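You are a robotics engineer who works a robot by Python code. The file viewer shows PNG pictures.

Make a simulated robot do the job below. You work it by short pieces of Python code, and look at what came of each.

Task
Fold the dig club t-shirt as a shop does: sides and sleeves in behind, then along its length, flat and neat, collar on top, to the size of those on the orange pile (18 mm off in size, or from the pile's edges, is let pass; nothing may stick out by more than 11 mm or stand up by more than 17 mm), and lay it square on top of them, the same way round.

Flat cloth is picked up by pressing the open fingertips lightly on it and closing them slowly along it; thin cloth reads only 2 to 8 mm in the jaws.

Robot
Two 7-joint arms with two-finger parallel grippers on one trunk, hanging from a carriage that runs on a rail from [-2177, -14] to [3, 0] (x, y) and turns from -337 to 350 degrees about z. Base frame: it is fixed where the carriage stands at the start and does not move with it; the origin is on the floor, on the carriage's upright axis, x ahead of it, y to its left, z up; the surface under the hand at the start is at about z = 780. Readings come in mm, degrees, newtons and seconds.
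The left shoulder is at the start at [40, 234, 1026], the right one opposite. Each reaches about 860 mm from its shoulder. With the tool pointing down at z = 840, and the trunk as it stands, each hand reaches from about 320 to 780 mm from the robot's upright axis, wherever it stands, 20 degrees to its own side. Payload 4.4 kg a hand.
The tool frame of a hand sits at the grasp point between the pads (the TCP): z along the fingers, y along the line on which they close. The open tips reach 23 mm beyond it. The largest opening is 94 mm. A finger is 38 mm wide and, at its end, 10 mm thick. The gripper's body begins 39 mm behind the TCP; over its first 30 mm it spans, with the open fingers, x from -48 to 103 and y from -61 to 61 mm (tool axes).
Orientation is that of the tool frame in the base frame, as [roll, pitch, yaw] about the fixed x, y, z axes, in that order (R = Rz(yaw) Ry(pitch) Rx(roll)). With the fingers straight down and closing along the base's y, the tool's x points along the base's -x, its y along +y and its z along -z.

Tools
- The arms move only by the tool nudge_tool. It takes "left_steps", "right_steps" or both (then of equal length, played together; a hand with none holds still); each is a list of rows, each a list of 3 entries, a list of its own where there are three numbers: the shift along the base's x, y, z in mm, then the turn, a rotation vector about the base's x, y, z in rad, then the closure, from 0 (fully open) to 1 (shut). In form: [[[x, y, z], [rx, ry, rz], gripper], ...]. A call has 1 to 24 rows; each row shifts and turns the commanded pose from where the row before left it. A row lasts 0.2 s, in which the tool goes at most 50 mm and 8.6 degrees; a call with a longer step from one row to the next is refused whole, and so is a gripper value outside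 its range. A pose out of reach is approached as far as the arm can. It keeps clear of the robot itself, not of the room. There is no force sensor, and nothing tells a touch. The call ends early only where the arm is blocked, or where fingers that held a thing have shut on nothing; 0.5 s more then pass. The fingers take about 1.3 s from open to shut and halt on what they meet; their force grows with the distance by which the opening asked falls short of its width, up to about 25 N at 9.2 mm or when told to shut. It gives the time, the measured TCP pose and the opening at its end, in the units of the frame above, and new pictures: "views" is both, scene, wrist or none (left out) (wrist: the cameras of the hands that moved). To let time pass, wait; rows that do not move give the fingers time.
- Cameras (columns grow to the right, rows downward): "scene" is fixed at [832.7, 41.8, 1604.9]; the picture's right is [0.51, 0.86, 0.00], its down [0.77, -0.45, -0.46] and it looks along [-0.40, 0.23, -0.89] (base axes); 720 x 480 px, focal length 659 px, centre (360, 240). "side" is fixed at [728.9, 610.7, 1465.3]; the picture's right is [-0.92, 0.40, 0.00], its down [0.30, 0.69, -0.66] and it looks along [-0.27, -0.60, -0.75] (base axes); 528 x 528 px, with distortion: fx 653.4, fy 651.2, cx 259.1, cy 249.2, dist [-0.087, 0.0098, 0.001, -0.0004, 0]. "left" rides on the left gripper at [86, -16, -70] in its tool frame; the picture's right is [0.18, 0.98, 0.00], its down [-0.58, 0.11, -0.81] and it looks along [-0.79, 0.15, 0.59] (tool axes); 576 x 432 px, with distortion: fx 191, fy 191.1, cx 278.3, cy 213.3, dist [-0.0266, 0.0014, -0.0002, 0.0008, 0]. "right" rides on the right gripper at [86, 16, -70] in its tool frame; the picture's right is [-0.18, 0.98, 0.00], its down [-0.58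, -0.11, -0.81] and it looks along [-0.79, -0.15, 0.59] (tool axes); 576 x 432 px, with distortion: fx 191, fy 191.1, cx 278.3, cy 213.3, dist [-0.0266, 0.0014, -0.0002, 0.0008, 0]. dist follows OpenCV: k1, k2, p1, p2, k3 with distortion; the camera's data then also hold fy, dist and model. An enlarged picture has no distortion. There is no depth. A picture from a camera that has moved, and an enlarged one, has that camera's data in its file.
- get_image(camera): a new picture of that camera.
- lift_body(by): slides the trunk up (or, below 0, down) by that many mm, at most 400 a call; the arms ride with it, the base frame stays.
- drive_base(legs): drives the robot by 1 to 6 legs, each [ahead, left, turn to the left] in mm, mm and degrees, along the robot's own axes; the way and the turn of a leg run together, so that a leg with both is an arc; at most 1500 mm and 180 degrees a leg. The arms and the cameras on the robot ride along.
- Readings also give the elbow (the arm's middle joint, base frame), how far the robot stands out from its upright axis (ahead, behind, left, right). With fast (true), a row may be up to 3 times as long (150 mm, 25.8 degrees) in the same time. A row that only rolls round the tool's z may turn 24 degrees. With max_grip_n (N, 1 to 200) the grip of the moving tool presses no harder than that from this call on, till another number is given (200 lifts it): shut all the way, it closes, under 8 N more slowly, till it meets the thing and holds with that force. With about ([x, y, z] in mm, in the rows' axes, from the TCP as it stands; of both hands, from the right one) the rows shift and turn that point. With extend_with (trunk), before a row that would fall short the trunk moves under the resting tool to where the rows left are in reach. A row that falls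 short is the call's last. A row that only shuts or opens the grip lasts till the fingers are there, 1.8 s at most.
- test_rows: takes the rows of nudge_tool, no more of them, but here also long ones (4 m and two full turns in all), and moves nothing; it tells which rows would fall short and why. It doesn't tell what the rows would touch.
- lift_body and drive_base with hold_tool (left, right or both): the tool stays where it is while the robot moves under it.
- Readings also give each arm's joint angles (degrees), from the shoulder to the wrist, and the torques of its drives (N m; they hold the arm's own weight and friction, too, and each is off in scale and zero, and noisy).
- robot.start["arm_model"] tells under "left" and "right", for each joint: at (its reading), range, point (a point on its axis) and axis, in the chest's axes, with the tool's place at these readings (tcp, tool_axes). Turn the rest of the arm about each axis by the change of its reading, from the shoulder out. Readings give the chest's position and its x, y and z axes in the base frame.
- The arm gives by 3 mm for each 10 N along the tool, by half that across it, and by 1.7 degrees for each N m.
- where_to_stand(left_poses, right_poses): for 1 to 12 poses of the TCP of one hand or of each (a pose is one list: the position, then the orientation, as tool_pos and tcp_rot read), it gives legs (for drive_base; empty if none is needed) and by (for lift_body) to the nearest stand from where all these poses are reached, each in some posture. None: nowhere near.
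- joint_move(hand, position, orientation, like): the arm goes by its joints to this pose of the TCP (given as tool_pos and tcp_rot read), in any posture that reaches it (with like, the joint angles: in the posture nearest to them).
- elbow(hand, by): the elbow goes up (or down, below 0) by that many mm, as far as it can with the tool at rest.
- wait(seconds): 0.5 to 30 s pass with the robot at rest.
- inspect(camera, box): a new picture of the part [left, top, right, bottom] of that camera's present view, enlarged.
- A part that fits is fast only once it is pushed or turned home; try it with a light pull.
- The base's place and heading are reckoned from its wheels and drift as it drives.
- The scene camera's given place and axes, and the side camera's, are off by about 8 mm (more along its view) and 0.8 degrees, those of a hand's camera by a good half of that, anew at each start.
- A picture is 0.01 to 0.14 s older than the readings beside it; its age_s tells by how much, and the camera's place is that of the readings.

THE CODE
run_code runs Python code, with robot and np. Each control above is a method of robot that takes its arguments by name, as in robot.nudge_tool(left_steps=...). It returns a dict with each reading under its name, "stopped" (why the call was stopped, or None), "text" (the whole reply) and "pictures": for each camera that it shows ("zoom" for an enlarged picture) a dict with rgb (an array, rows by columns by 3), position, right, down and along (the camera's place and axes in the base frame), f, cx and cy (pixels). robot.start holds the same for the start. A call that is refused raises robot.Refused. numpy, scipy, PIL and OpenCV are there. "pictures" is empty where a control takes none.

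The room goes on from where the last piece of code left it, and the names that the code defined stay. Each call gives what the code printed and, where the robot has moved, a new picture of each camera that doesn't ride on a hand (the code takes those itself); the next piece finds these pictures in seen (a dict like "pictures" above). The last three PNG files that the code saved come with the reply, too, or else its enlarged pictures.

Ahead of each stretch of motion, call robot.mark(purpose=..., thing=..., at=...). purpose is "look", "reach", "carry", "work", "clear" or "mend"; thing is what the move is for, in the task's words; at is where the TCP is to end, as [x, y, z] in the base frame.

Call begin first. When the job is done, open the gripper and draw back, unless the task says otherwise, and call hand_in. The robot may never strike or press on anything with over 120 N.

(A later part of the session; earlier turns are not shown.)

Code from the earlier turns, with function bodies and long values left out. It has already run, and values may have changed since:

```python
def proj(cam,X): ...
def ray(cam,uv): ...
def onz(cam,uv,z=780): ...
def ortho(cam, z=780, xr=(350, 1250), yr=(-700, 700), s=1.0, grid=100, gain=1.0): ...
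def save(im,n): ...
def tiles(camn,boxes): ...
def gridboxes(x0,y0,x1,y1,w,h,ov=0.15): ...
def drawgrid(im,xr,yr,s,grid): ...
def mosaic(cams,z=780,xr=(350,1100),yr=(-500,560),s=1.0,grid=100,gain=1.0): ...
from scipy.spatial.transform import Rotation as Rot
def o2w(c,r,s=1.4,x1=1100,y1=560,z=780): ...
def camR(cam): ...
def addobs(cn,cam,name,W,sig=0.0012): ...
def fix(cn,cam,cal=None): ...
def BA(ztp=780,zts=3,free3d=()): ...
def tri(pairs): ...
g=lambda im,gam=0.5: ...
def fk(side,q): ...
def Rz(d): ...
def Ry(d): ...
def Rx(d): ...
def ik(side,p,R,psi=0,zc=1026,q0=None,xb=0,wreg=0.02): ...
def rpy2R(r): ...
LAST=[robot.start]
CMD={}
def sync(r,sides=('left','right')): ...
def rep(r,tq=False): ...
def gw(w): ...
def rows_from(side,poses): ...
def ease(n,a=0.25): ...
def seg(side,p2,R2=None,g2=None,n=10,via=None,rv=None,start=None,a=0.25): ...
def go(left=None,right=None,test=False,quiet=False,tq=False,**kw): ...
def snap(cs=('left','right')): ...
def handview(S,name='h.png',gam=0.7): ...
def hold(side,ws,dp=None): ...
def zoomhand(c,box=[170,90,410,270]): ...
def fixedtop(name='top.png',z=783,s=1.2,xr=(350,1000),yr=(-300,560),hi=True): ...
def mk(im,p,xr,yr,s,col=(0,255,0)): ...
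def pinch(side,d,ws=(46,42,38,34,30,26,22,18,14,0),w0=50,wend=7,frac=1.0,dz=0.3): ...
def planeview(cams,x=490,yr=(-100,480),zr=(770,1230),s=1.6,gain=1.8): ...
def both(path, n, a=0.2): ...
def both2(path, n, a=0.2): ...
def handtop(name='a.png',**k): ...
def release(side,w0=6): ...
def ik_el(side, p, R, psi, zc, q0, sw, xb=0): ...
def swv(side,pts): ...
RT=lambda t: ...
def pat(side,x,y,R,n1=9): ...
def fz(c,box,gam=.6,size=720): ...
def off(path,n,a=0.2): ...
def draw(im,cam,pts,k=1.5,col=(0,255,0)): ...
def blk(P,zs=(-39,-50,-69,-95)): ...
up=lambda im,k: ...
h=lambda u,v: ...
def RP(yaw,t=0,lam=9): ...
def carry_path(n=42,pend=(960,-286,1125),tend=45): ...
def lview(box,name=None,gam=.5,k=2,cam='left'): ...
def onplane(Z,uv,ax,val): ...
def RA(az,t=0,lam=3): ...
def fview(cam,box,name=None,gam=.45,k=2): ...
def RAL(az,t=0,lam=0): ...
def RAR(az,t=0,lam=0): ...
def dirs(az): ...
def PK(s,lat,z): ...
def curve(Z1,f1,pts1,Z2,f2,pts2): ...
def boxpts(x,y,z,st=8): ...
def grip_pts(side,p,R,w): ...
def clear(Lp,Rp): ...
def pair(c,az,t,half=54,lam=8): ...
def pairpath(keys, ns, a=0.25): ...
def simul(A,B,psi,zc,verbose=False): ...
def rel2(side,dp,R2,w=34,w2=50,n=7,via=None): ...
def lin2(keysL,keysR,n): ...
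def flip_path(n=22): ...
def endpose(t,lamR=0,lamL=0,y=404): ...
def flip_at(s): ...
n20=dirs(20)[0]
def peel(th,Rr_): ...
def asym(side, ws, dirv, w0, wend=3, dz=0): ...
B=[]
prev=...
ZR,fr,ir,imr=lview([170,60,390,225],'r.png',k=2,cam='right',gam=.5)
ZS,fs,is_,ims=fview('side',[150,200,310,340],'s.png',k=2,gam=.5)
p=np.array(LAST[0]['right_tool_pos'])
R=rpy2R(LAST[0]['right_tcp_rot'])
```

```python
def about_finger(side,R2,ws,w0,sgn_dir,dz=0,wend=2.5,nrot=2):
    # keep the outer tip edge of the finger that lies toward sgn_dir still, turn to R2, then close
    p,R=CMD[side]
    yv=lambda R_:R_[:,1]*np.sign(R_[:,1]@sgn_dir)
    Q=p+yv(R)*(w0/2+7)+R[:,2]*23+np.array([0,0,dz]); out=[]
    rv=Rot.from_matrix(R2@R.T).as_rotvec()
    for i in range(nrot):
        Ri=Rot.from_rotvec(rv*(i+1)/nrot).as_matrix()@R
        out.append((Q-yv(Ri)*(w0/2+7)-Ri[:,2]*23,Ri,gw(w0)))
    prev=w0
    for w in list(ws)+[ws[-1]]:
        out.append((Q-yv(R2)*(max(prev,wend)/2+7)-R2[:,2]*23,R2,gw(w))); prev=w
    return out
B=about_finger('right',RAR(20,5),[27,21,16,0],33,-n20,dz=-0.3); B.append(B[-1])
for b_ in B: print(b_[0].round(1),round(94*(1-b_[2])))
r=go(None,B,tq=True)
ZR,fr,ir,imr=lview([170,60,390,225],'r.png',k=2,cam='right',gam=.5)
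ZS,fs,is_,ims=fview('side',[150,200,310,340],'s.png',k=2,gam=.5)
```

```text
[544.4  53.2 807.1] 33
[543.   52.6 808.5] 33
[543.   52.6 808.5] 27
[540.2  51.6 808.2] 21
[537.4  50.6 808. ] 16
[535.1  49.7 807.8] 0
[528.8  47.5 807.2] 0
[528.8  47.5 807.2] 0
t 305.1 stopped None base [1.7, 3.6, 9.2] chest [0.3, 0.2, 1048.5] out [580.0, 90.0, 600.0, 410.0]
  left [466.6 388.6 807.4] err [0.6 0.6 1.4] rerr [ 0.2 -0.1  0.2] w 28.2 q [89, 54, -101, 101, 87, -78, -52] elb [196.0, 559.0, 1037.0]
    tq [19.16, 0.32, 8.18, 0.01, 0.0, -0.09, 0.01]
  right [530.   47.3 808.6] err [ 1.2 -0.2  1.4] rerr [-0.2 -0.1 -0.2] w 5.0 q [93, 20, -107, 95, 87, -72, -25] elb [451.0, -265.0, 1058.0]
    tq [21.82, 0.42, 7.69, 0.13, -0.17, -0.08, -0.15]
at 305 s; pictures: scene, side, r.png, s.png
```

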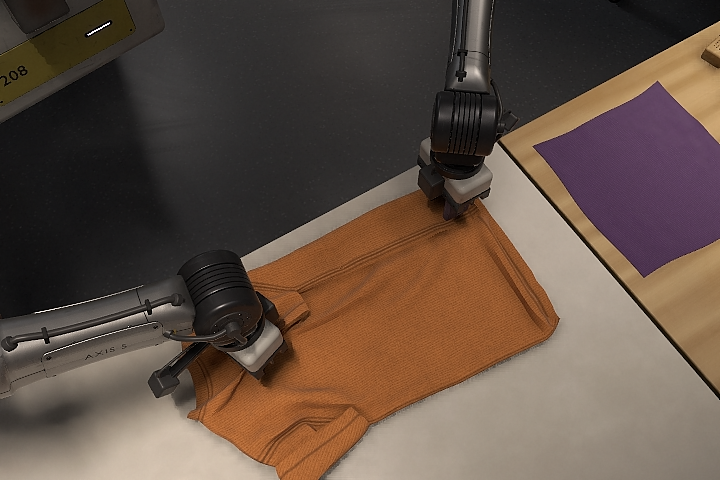

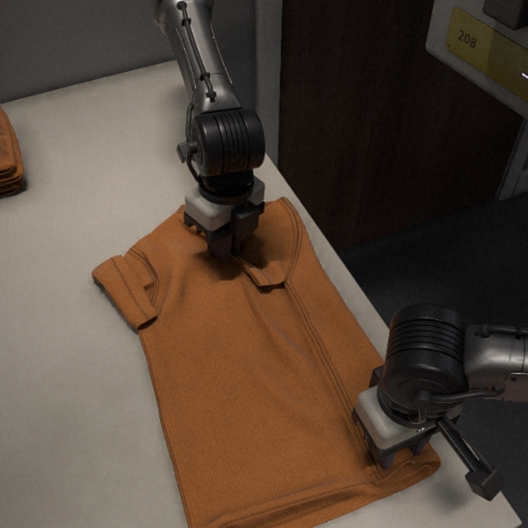

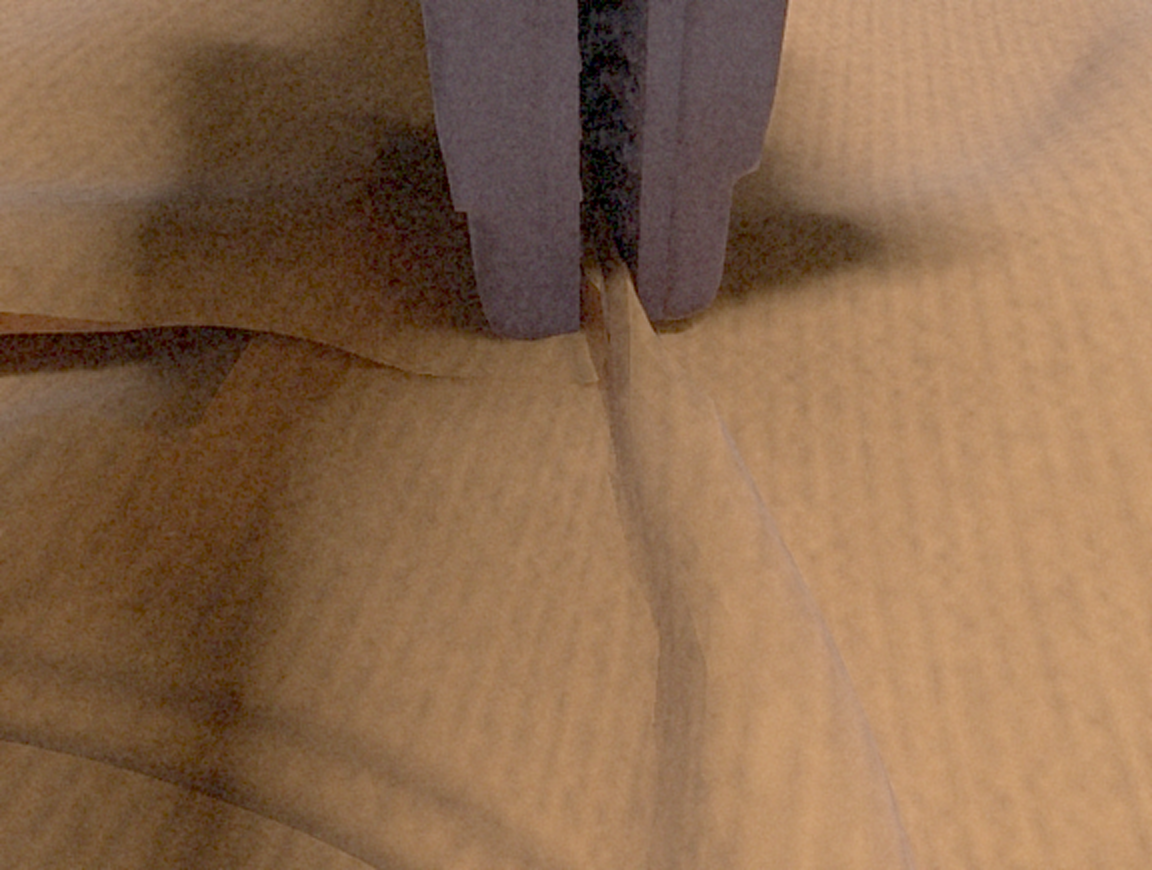

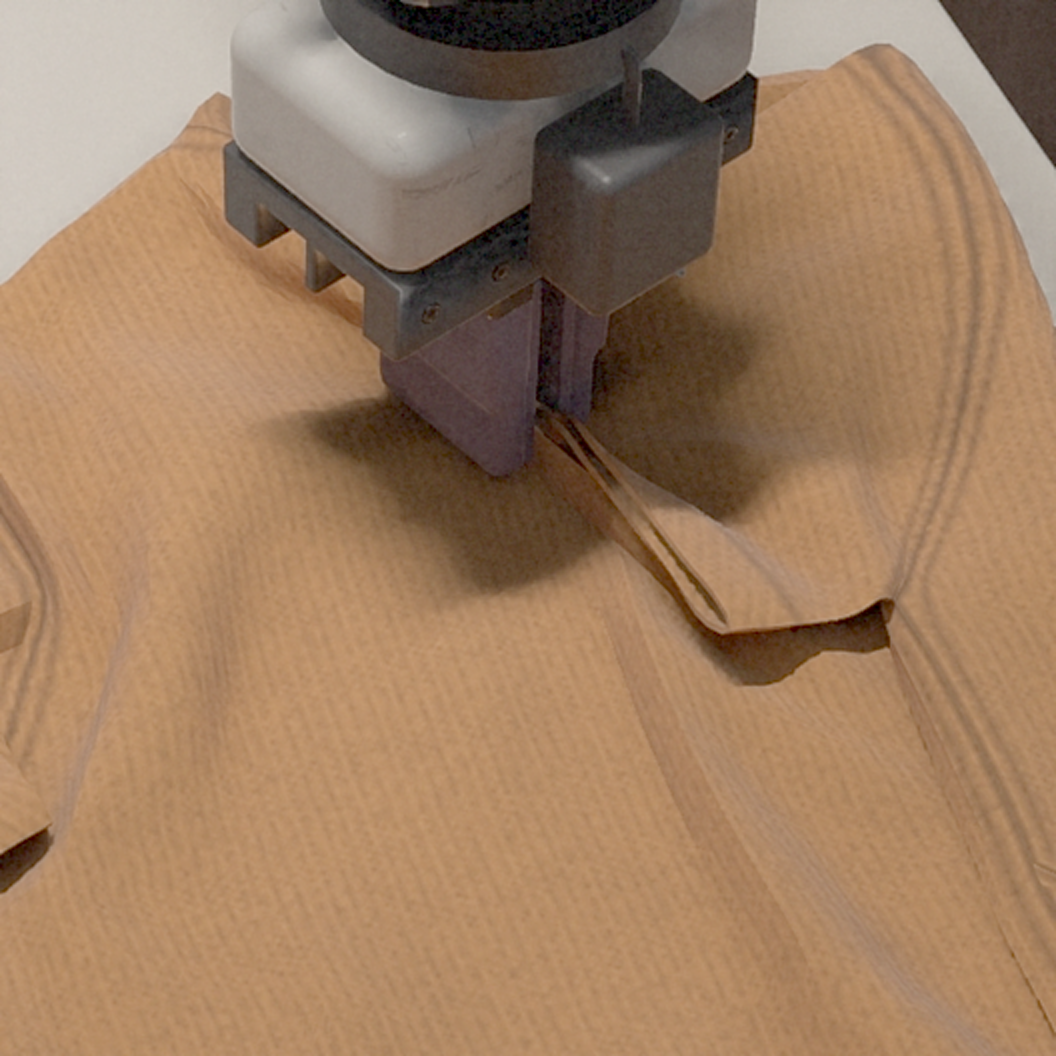

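```python
pL,RL=CMD['left']
A=seg('left',[615,172,822],RAL(10,0),gw(28),n=11,via=[500,330,905],a=.3); A+=seg('left',[615,172,803.5],n=4,start=A[-1])
p,R=CMD['right']; yv=R[:,1]*np.sign(R[:,1]@n20)
B=[(p,R,1.0)]*13+[(p,R,gw(14)),(p+yv*5.5,R,gw(14))]
A+=seg('left',np.array([615,172,803.5])+dirs(10)[0]*30,n=6,start=A[-1]); B+=[B[-1]]*6
print([clear(a_,b_)[0] for a_,b_ in zip(A,B)]); print([a_[0].round().tolist() for a_ in A[:5]])
o=simul(A,B,9.2,1049); print(o[:,:2].max(0))
go(A,B,test=True)
robot.mark(purpose='mend',thing='back of the dig club t-shirt: smooth the ridge out',at=[645,177,804])
r=go(A,B,tq=True)
ZR,fr,ir,imr=lview([170,60,390,225],'r.png',k=2,cam='right',gam=.5)
ZC,fc,ic,imc=fview('scene',[160,260,420,480],'s.png',k=2,gam=.6)
```

```text
[222.4, 213.4, 199.2, 180.8, 158.9, 135.4, 110.7, 82.0, 61.1, 46.1, 42.4, 42.2, 41.8, 41.4, 36.5, 38.9, 41.3, 41.3, 42.3, 44.1, 45.2]
[[468.0, 384.0, 813.0], [474.0, 375.0, 825.0], [484.0, 359.0, 840.0], [497.0, 340.0, 851.0], [512.0, 317.0, 858.0]]
[0.00153815 0.00036533]
max step [(np.float64(38.6), np.float64(1.2)), (np.float64(5.5), np.float64(0.0))]
every row is in reach
t 309.9 stopped None base [1.7, 3.6, 9.2] chest [0.2, -0.0, 1050.0] out [720.0, 90.0, 350.0, 400.0]
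  left [644.  177.3 804.9] err [-0.5  0.1  1.4] rerr [ 0.1 -0.1 -0. ] w 28.3 q [86, 11, -98, 55, 92, -80, -45] elb [363.0, 337.0, 1020.0]
    tq [25.49, 0.08, 6.49, -0.58, -0.12, 0.09, -0.04]
  right [534.   49.4 808.4] err [0.1 0.1 0.8] rerr [-0.3  0.1 -0.1] w 14.1 q [93, 19, -107, 94, 87, -72, -26] elb [451.0, -262.0, 1058.0]
    tq [21.24, 1.25, 7.17, -0.26, -0.3, 0.13, -0.23]
at 310 s; pictures: scene, side, r.png, s.png
```

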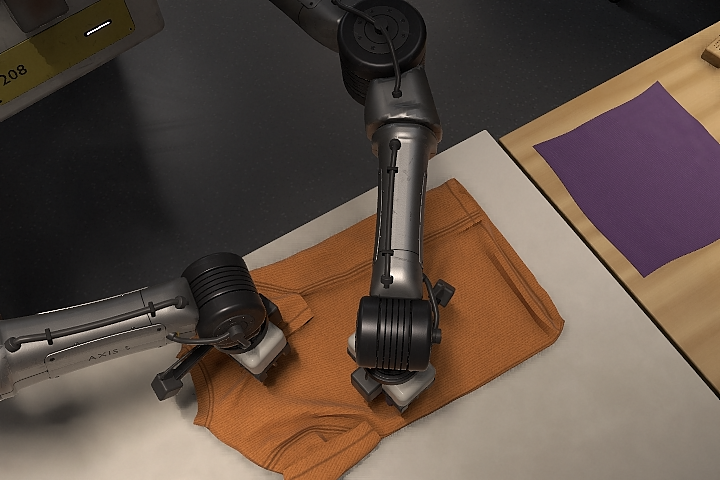

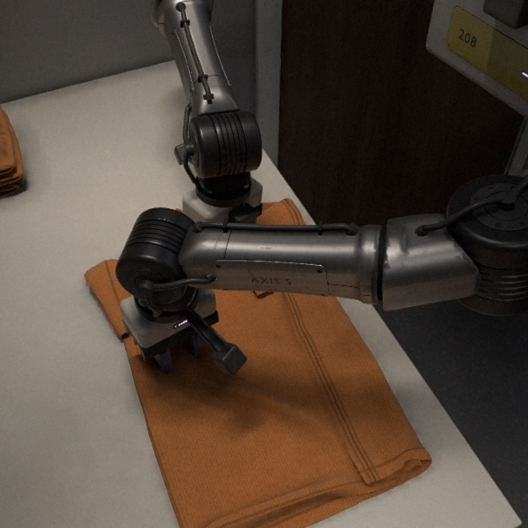

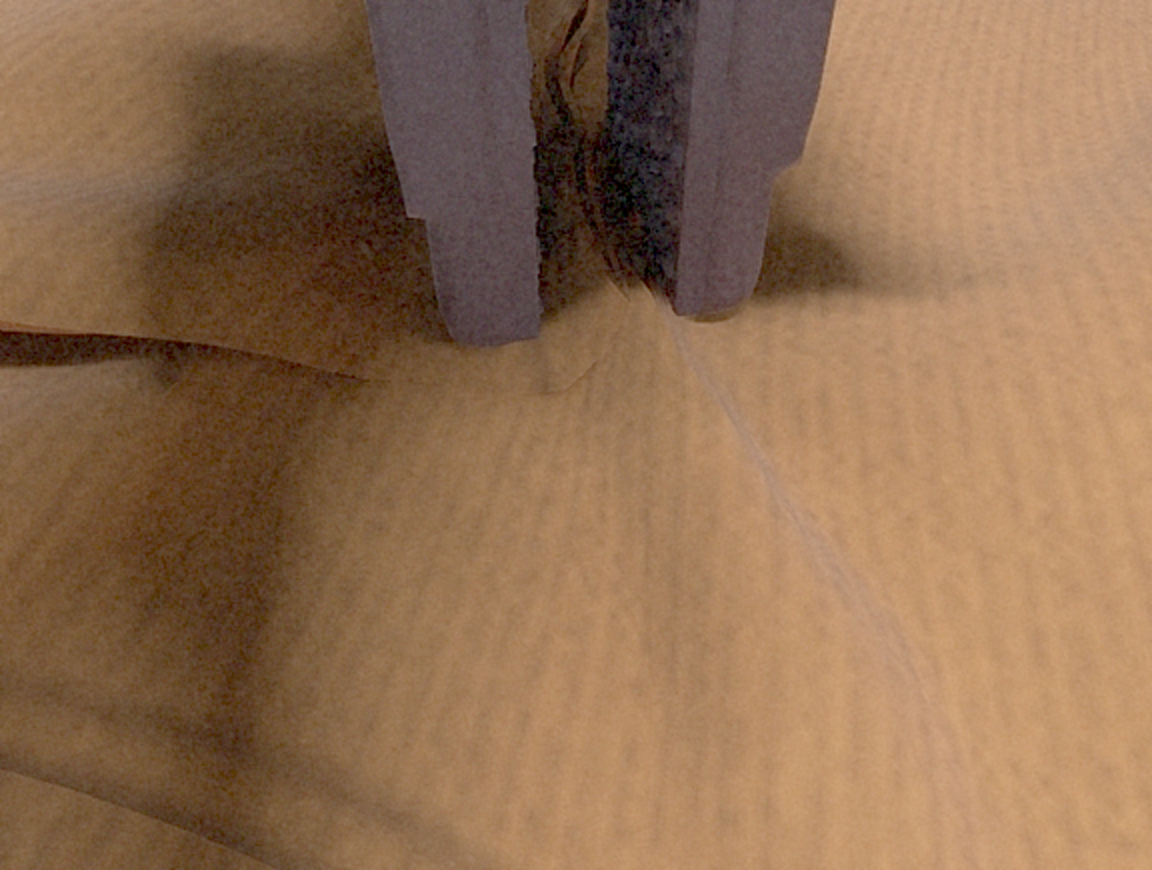

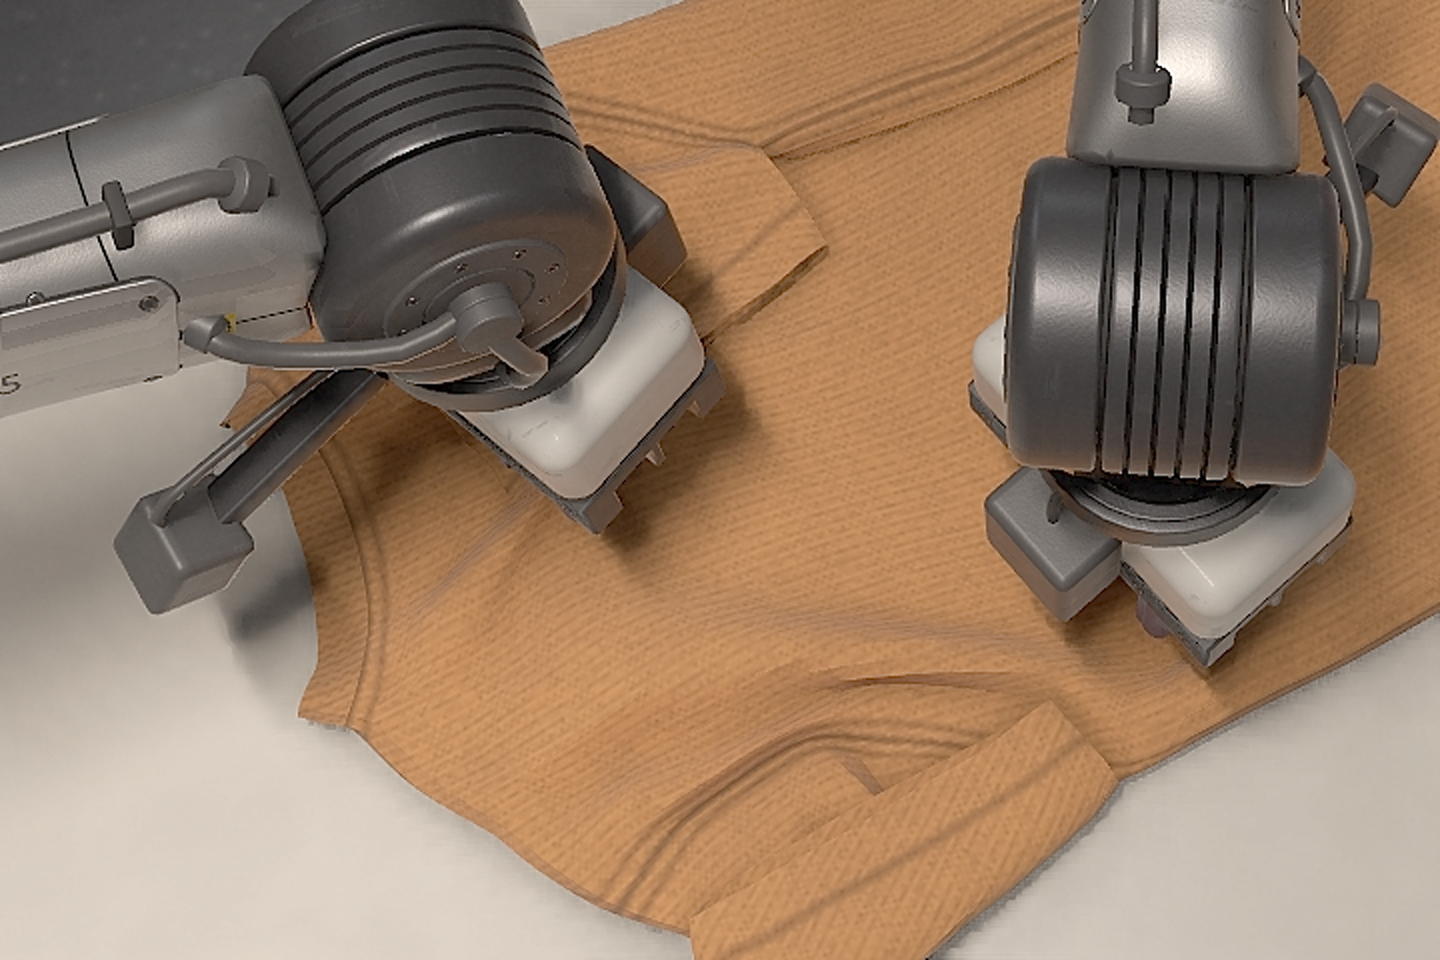

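```python
ZR2,fr2,ir2,imr2=lview([240,130,310,215],'r.png',k=2,cam='right',gam=.35)
ZL,fl,il,iml=lview([120,130,330,290],'l.png',k=2,cam='left',gam=.45)
```

```text
at 310 s; pictures: r.png, l.png
```

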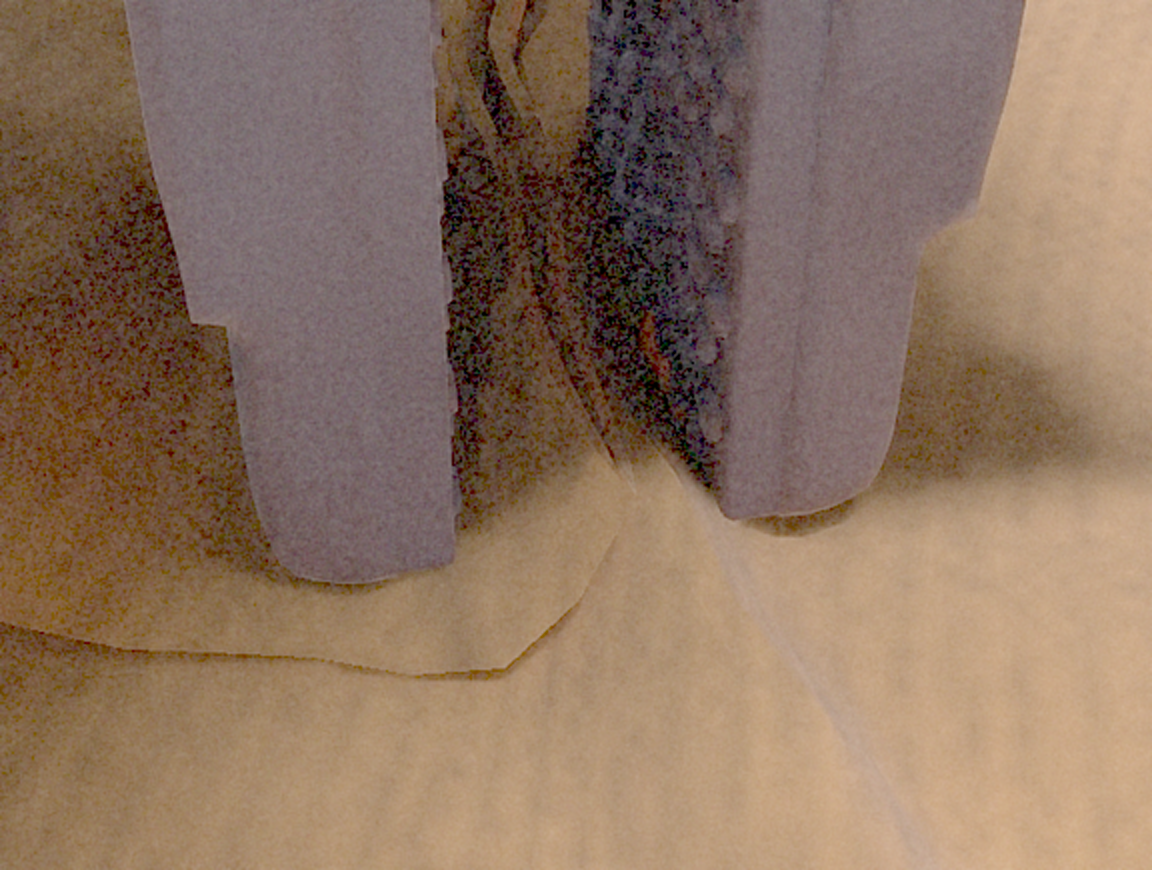

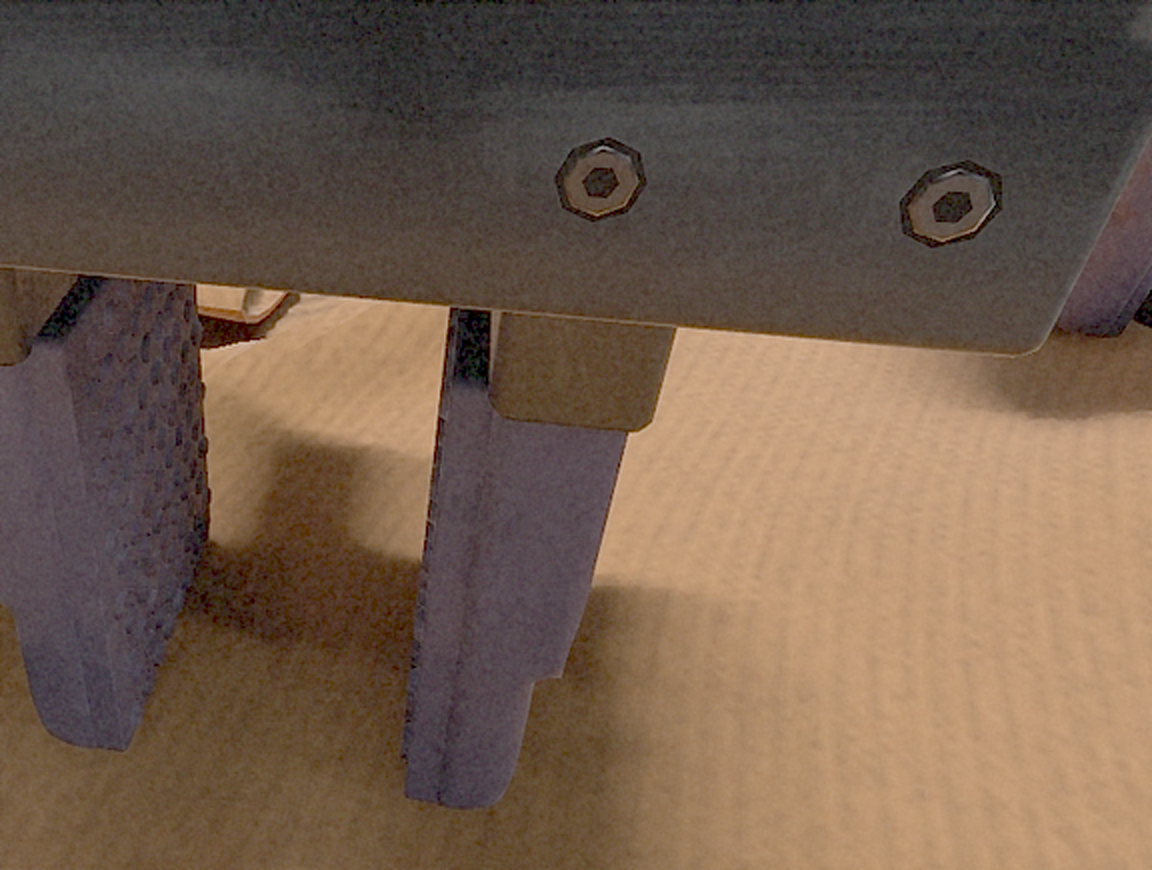

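```python
pL,RL=CMD['left']
A=seg('left',pL+dirs(15)[0]*13,RAL(15,0),n=4)
B=about_finger('right',RAR(20,8),[0],14,-n20,dz=-0.2,nrot=4)
A+=[A[-1]]*(len(B)-len(A))
r=go(A[:4],B[:4],tq=True)
ZR2,fr2,ir2,imr2=lview([240,130,310,215],'r.png',k=2,cam='right',gam=.35)
```

```text
t 311.2 stopped None base [1.7, 3.6, 9.2] chest [0.3, 0.2, 1050.0] out [730.0, 90.0, 340.0, 410.0]
  left [656.7 181.  804.9] err [-0.4  0.4  1.4] rerr [0.  0.2 0. ] w 28.2 q [86, 9, -98, 49, 92, -81, -43] elb [367.0, 323.0, 1018.0]
    tq [26.22, 0.22, 6.01, -1.12, -0.18, 0.09, 0.05]
  right [532.8  48.9 809. ] err [0.1 0.  1. ] rerr [0.2 0.2 0. ] w 13.8 q [93, 20, -107, 96, 84, -70, -23] elb [450.0, -268.0, 1059.1]
    tq [20.3, 0.67, 7.4, -0.5, -0.22, 0.01, -0.23]
at 311 s; pictures: scene, side, r.png
```

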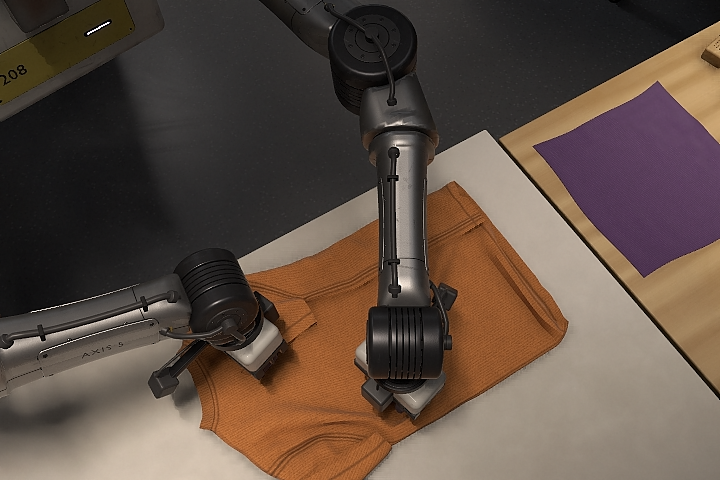

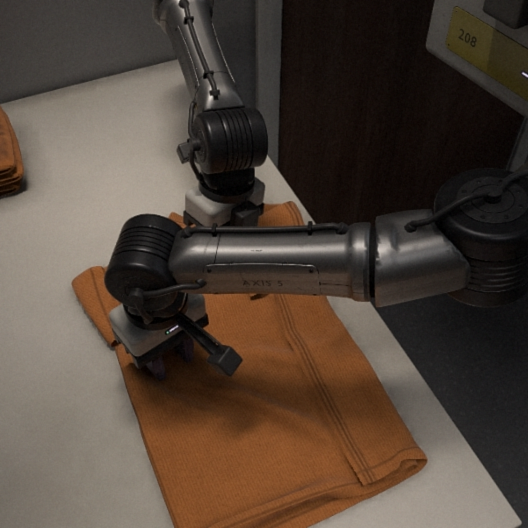

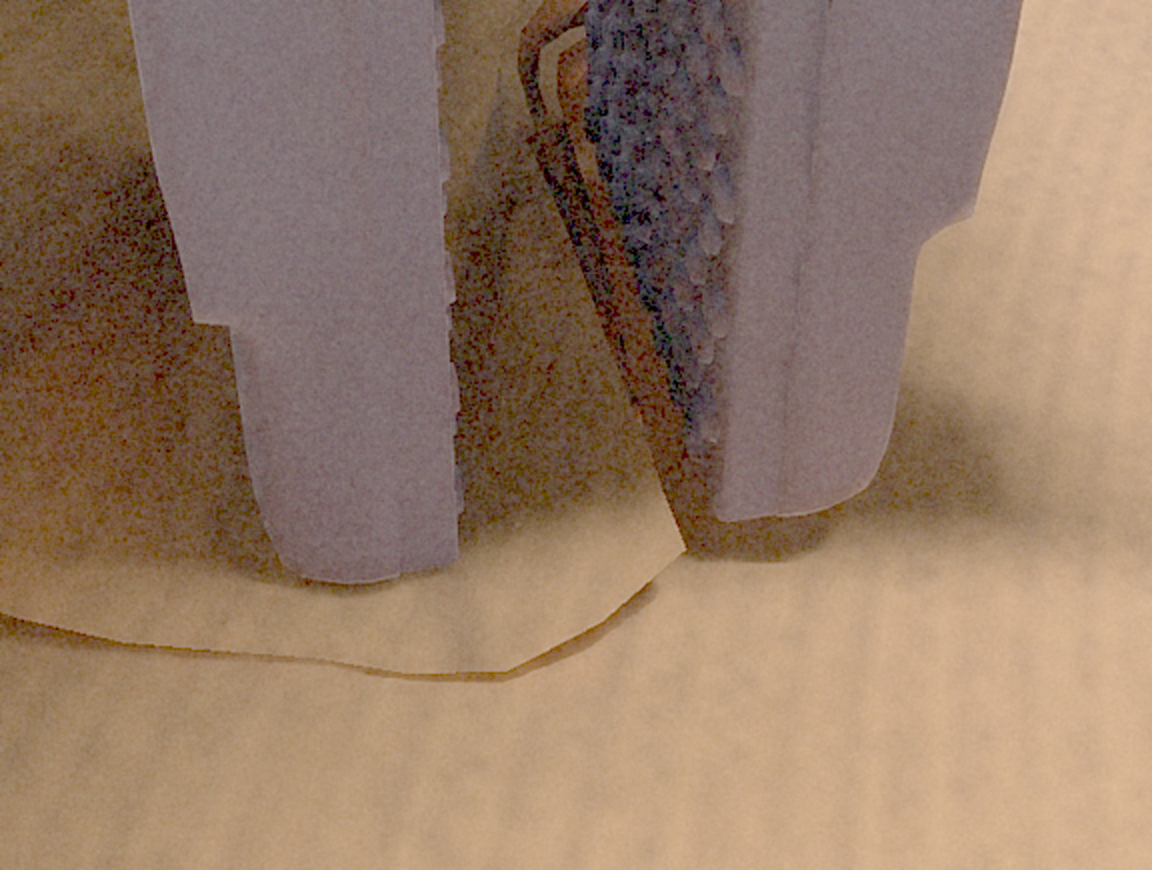

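```python
B=about_finger('right',RAR(20,2.5),[0],14,-n20,dz=-0.2,nrot=1); B.append(B[-1])
r=go(None,B,tq=True)
ZR2,fr2,ir2,imr2=lview([240,130,310,215],'r.png',k=2,cam='right',gam=.35)
```

```text
t 317.1 stopped None base [1.7, 3.6, 9.2] chest [0.5, 0.2, 1049.9] out [730.0, 90.0, 340.0, 400.0]
  left [657.2 181.1 805. ] err [0.1 0.5 1.5] rerr [0.1 0.1 0. ] w 28.2 q [86, 9, -98, 49, 92, -81, -44] elb [367.0, 322.0, 1018.0]
    tq [27.18, 0.66, 5.52, -0.53, -0.05, 0.08, -0.02]
  right [530.3  48.  807.8] err [0.8 0.3 1.3] rerr [ 0.2 -0.  -0. ] w 3.2 q [92, 20, -106, 93, 89, -73, -27] elb [451.0, -263.0, 1055.0]
    tq [21.35, 1.3, 7.45, 0.26, -0.08, 0.03, -0.14]
at 317 s; pictures: scene, side, r.png
```

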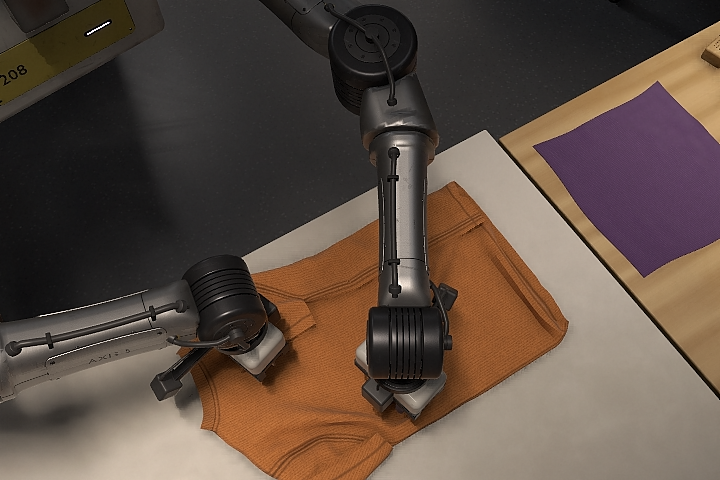

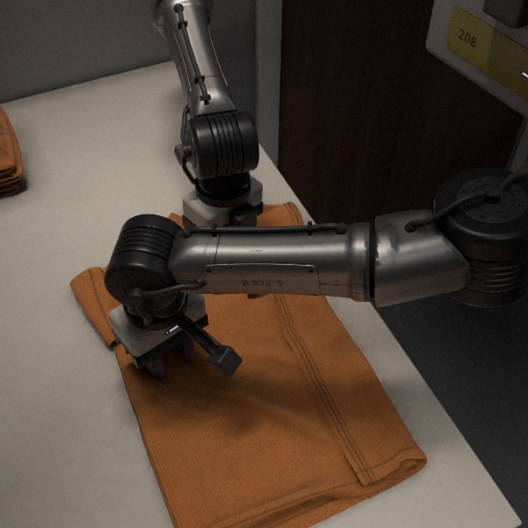

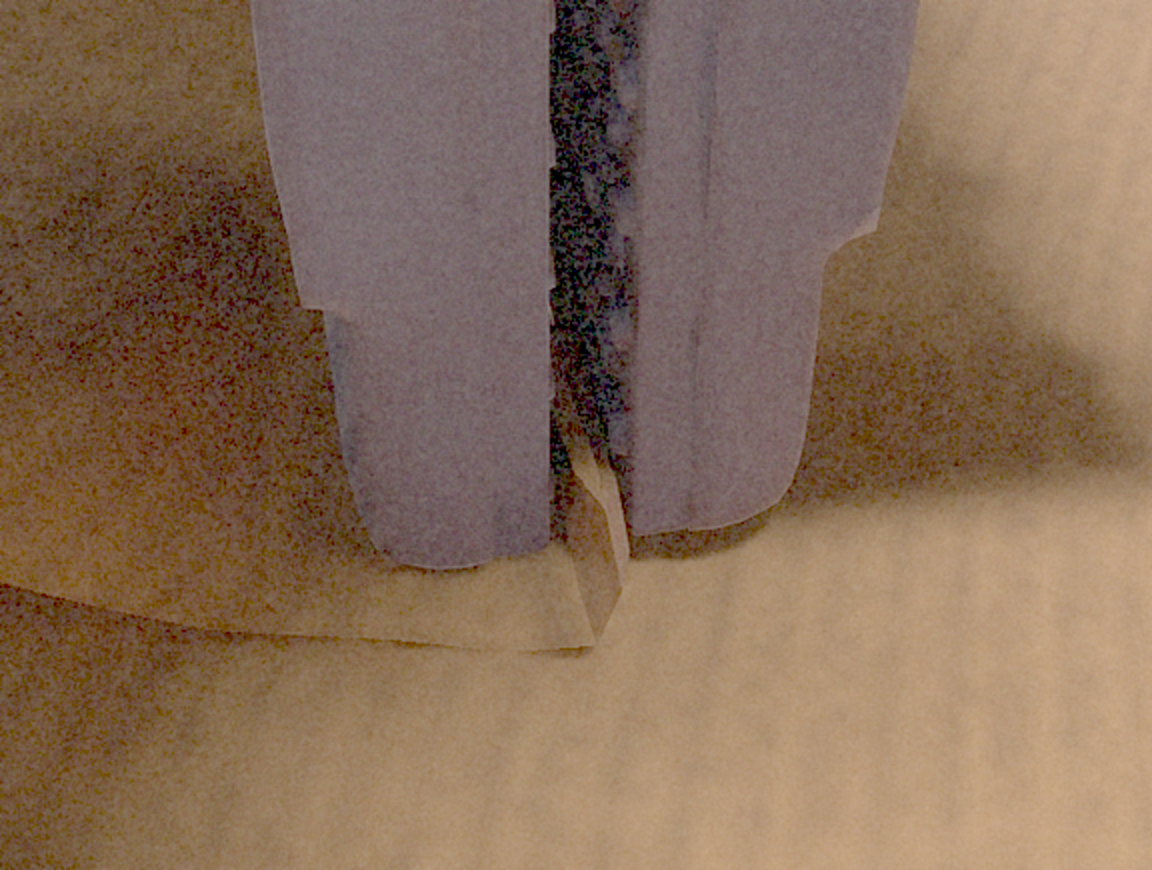

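```python
fixedtop('top.png',z=787,s=1.4,xr=(380,900),yr=(-100,500))
ZR,fr,ir,imr=lview([0,0,576,300],'r.png',k=2,cam='right',gam=.6)
ZC,fc,ic,imc=fview('scene',[480,230,600,370],'s.png',k=1,gam=.6)
```

```text
at 317 s; pictures: top.png, r.png, s.png
```

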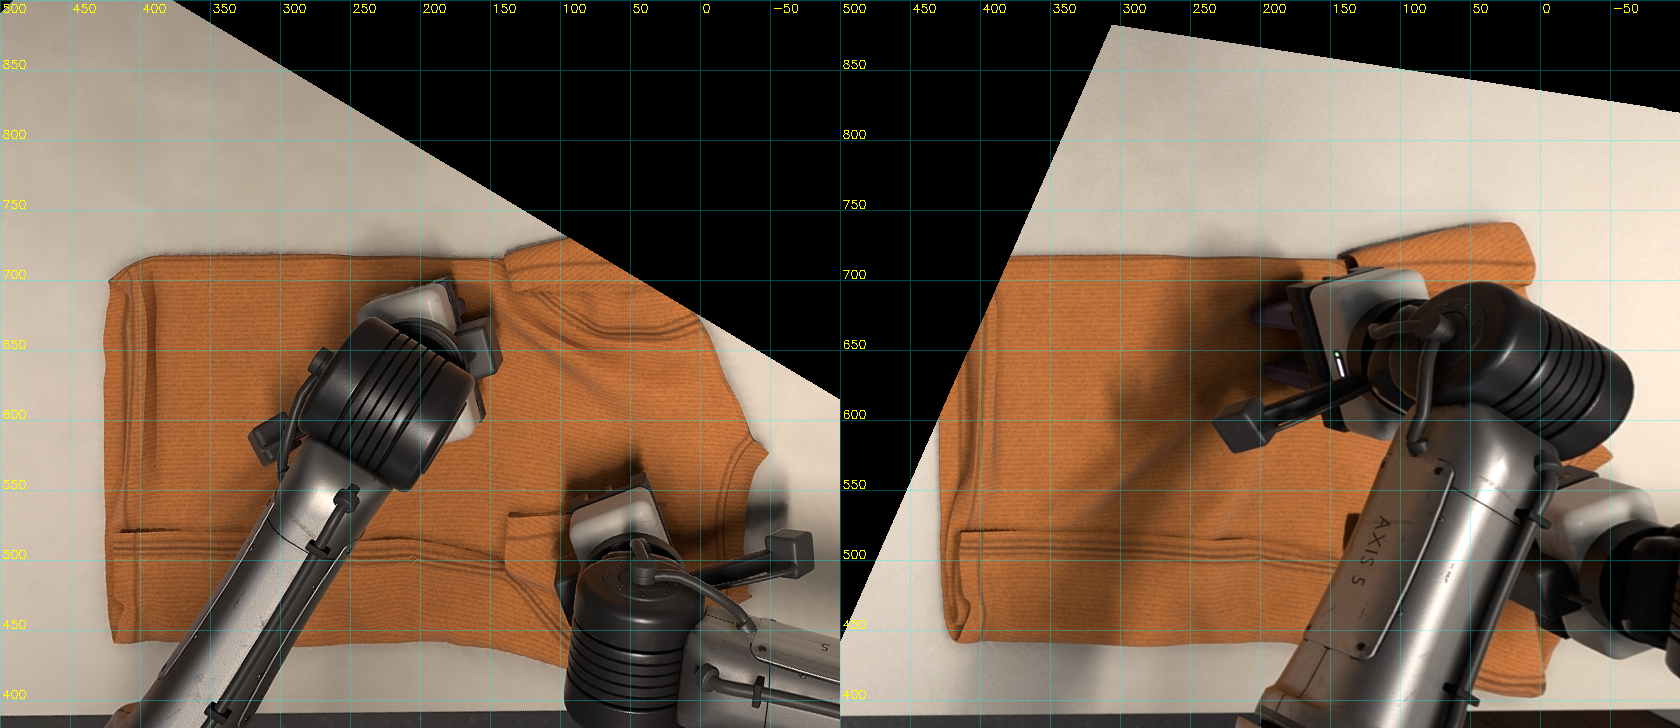

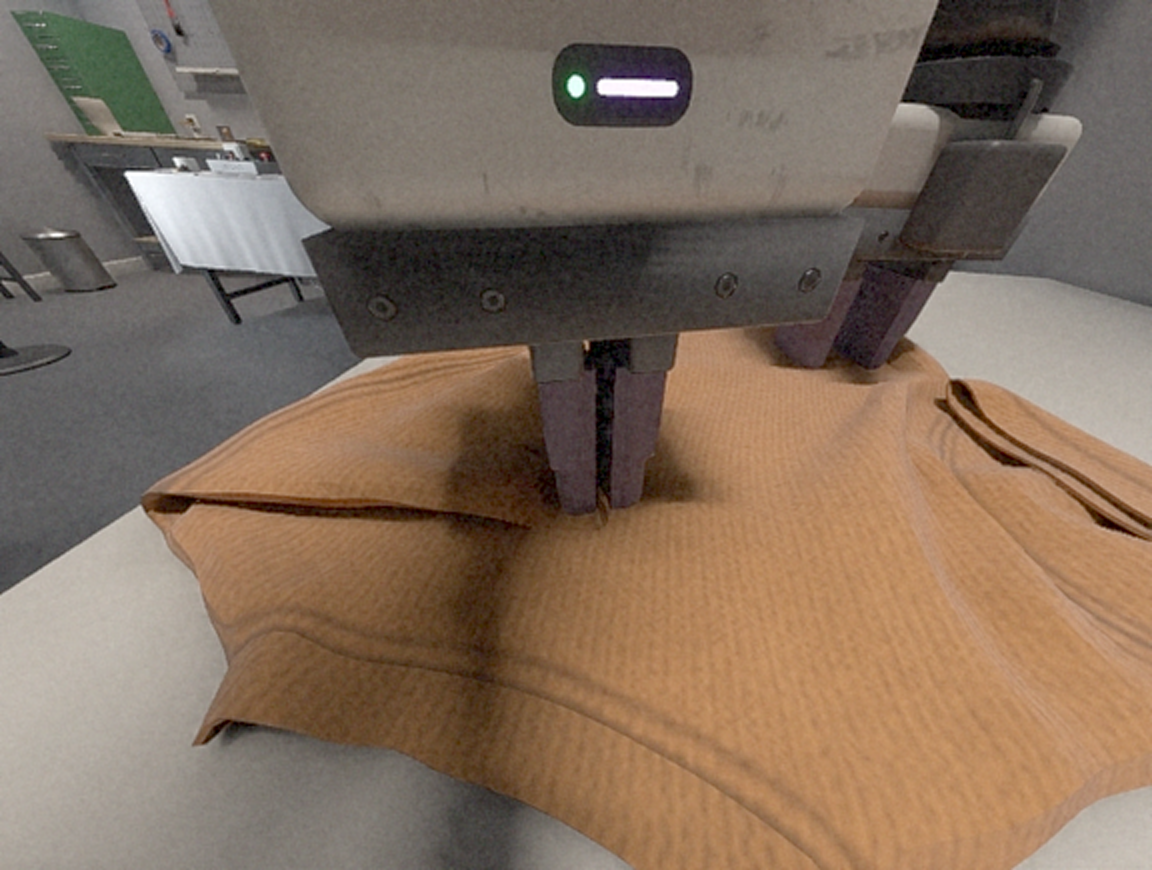

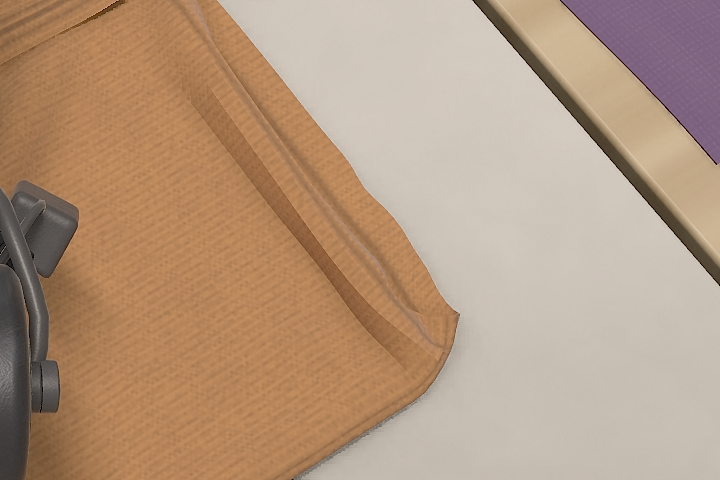

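```python
pL,RL=CMD['left']; pR,RR=CMD['right']
A=seg('left',[712,396,875],RAL(0,0),gw(46),n=13,via=[660,215,900],a=.25)
Rt=RAR(26,-32); tip=np.array([542,55,897.])
B=[(pR,RR,1.)]*2+seg('right',tip-Rt[:,2]*21,Rt,1.,n=11,via=[532,48,860],a=.3)
print([clear(a_,b_)[0] for a_,b_ in zip(A,B)])
go(A,B,test=True)
robot.mark(purpose='work',thing='near side and sleeve of the dig club t-shirt',at=[592,66,808])
r=go(A,B)
fixedtop('top.png',z=787,s=1.4,xr=(380,900),yr=(-100,500))
ZR,fr,ir,imr=lview([0,0,576,300],'r.png',k=2,cam='right',gam=.6)
ZL,fl,il,iml=lview([60,0,460,260],'l.png',k=2,cam='left',gam=.6)
```

```text
[54.7, 59.9, 68.6, 78.9, 90.0, 96.4, 104.0, 114.8, 130.0, 148.8, 169.2, 182.7, 189.9]
max step [(np.float64(29.1), np.float64(1.4)), (np.float64(13.3), np.float64(4.1))]
left hand would fall short: row 11, 12, 13 (row 11: the arm is stretched; short by 21.0 mm and 1.0 degrees; no clear posture reaches the last pose from here; it does with the tool turned by [0.0, -30.0, 0.0] degrees about the base axes; with extend_with the robot looks for a place from which the rows are in reach)
t 320.0 stopped None base [1.7, 3.6, 9.2] chest [-0.1, 0.0, 1049.2] out [790.0, 90.0, 350.0, 330.0]
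  left [695.7 346.3 880.2] err [-16.3 -49.7   5.2] rerr [-0.2  0.1  2.1] w 44.2 q [90, 5, -94, 11, 94, -89, -91] elb [373.0, 300.0, 1046.0]
  right [547.9  57.2 903.6] err [ -4.1  -2.7 -11.2] rerr [ 1.2 -3.6 -0.7] w 3.2 q [95, 8, -100, 65, 116, -106, -49] elb [450.0, -188.0, 1077.0]
at 320 s; pictures: scene, side, top.png, r.png, l.png
```

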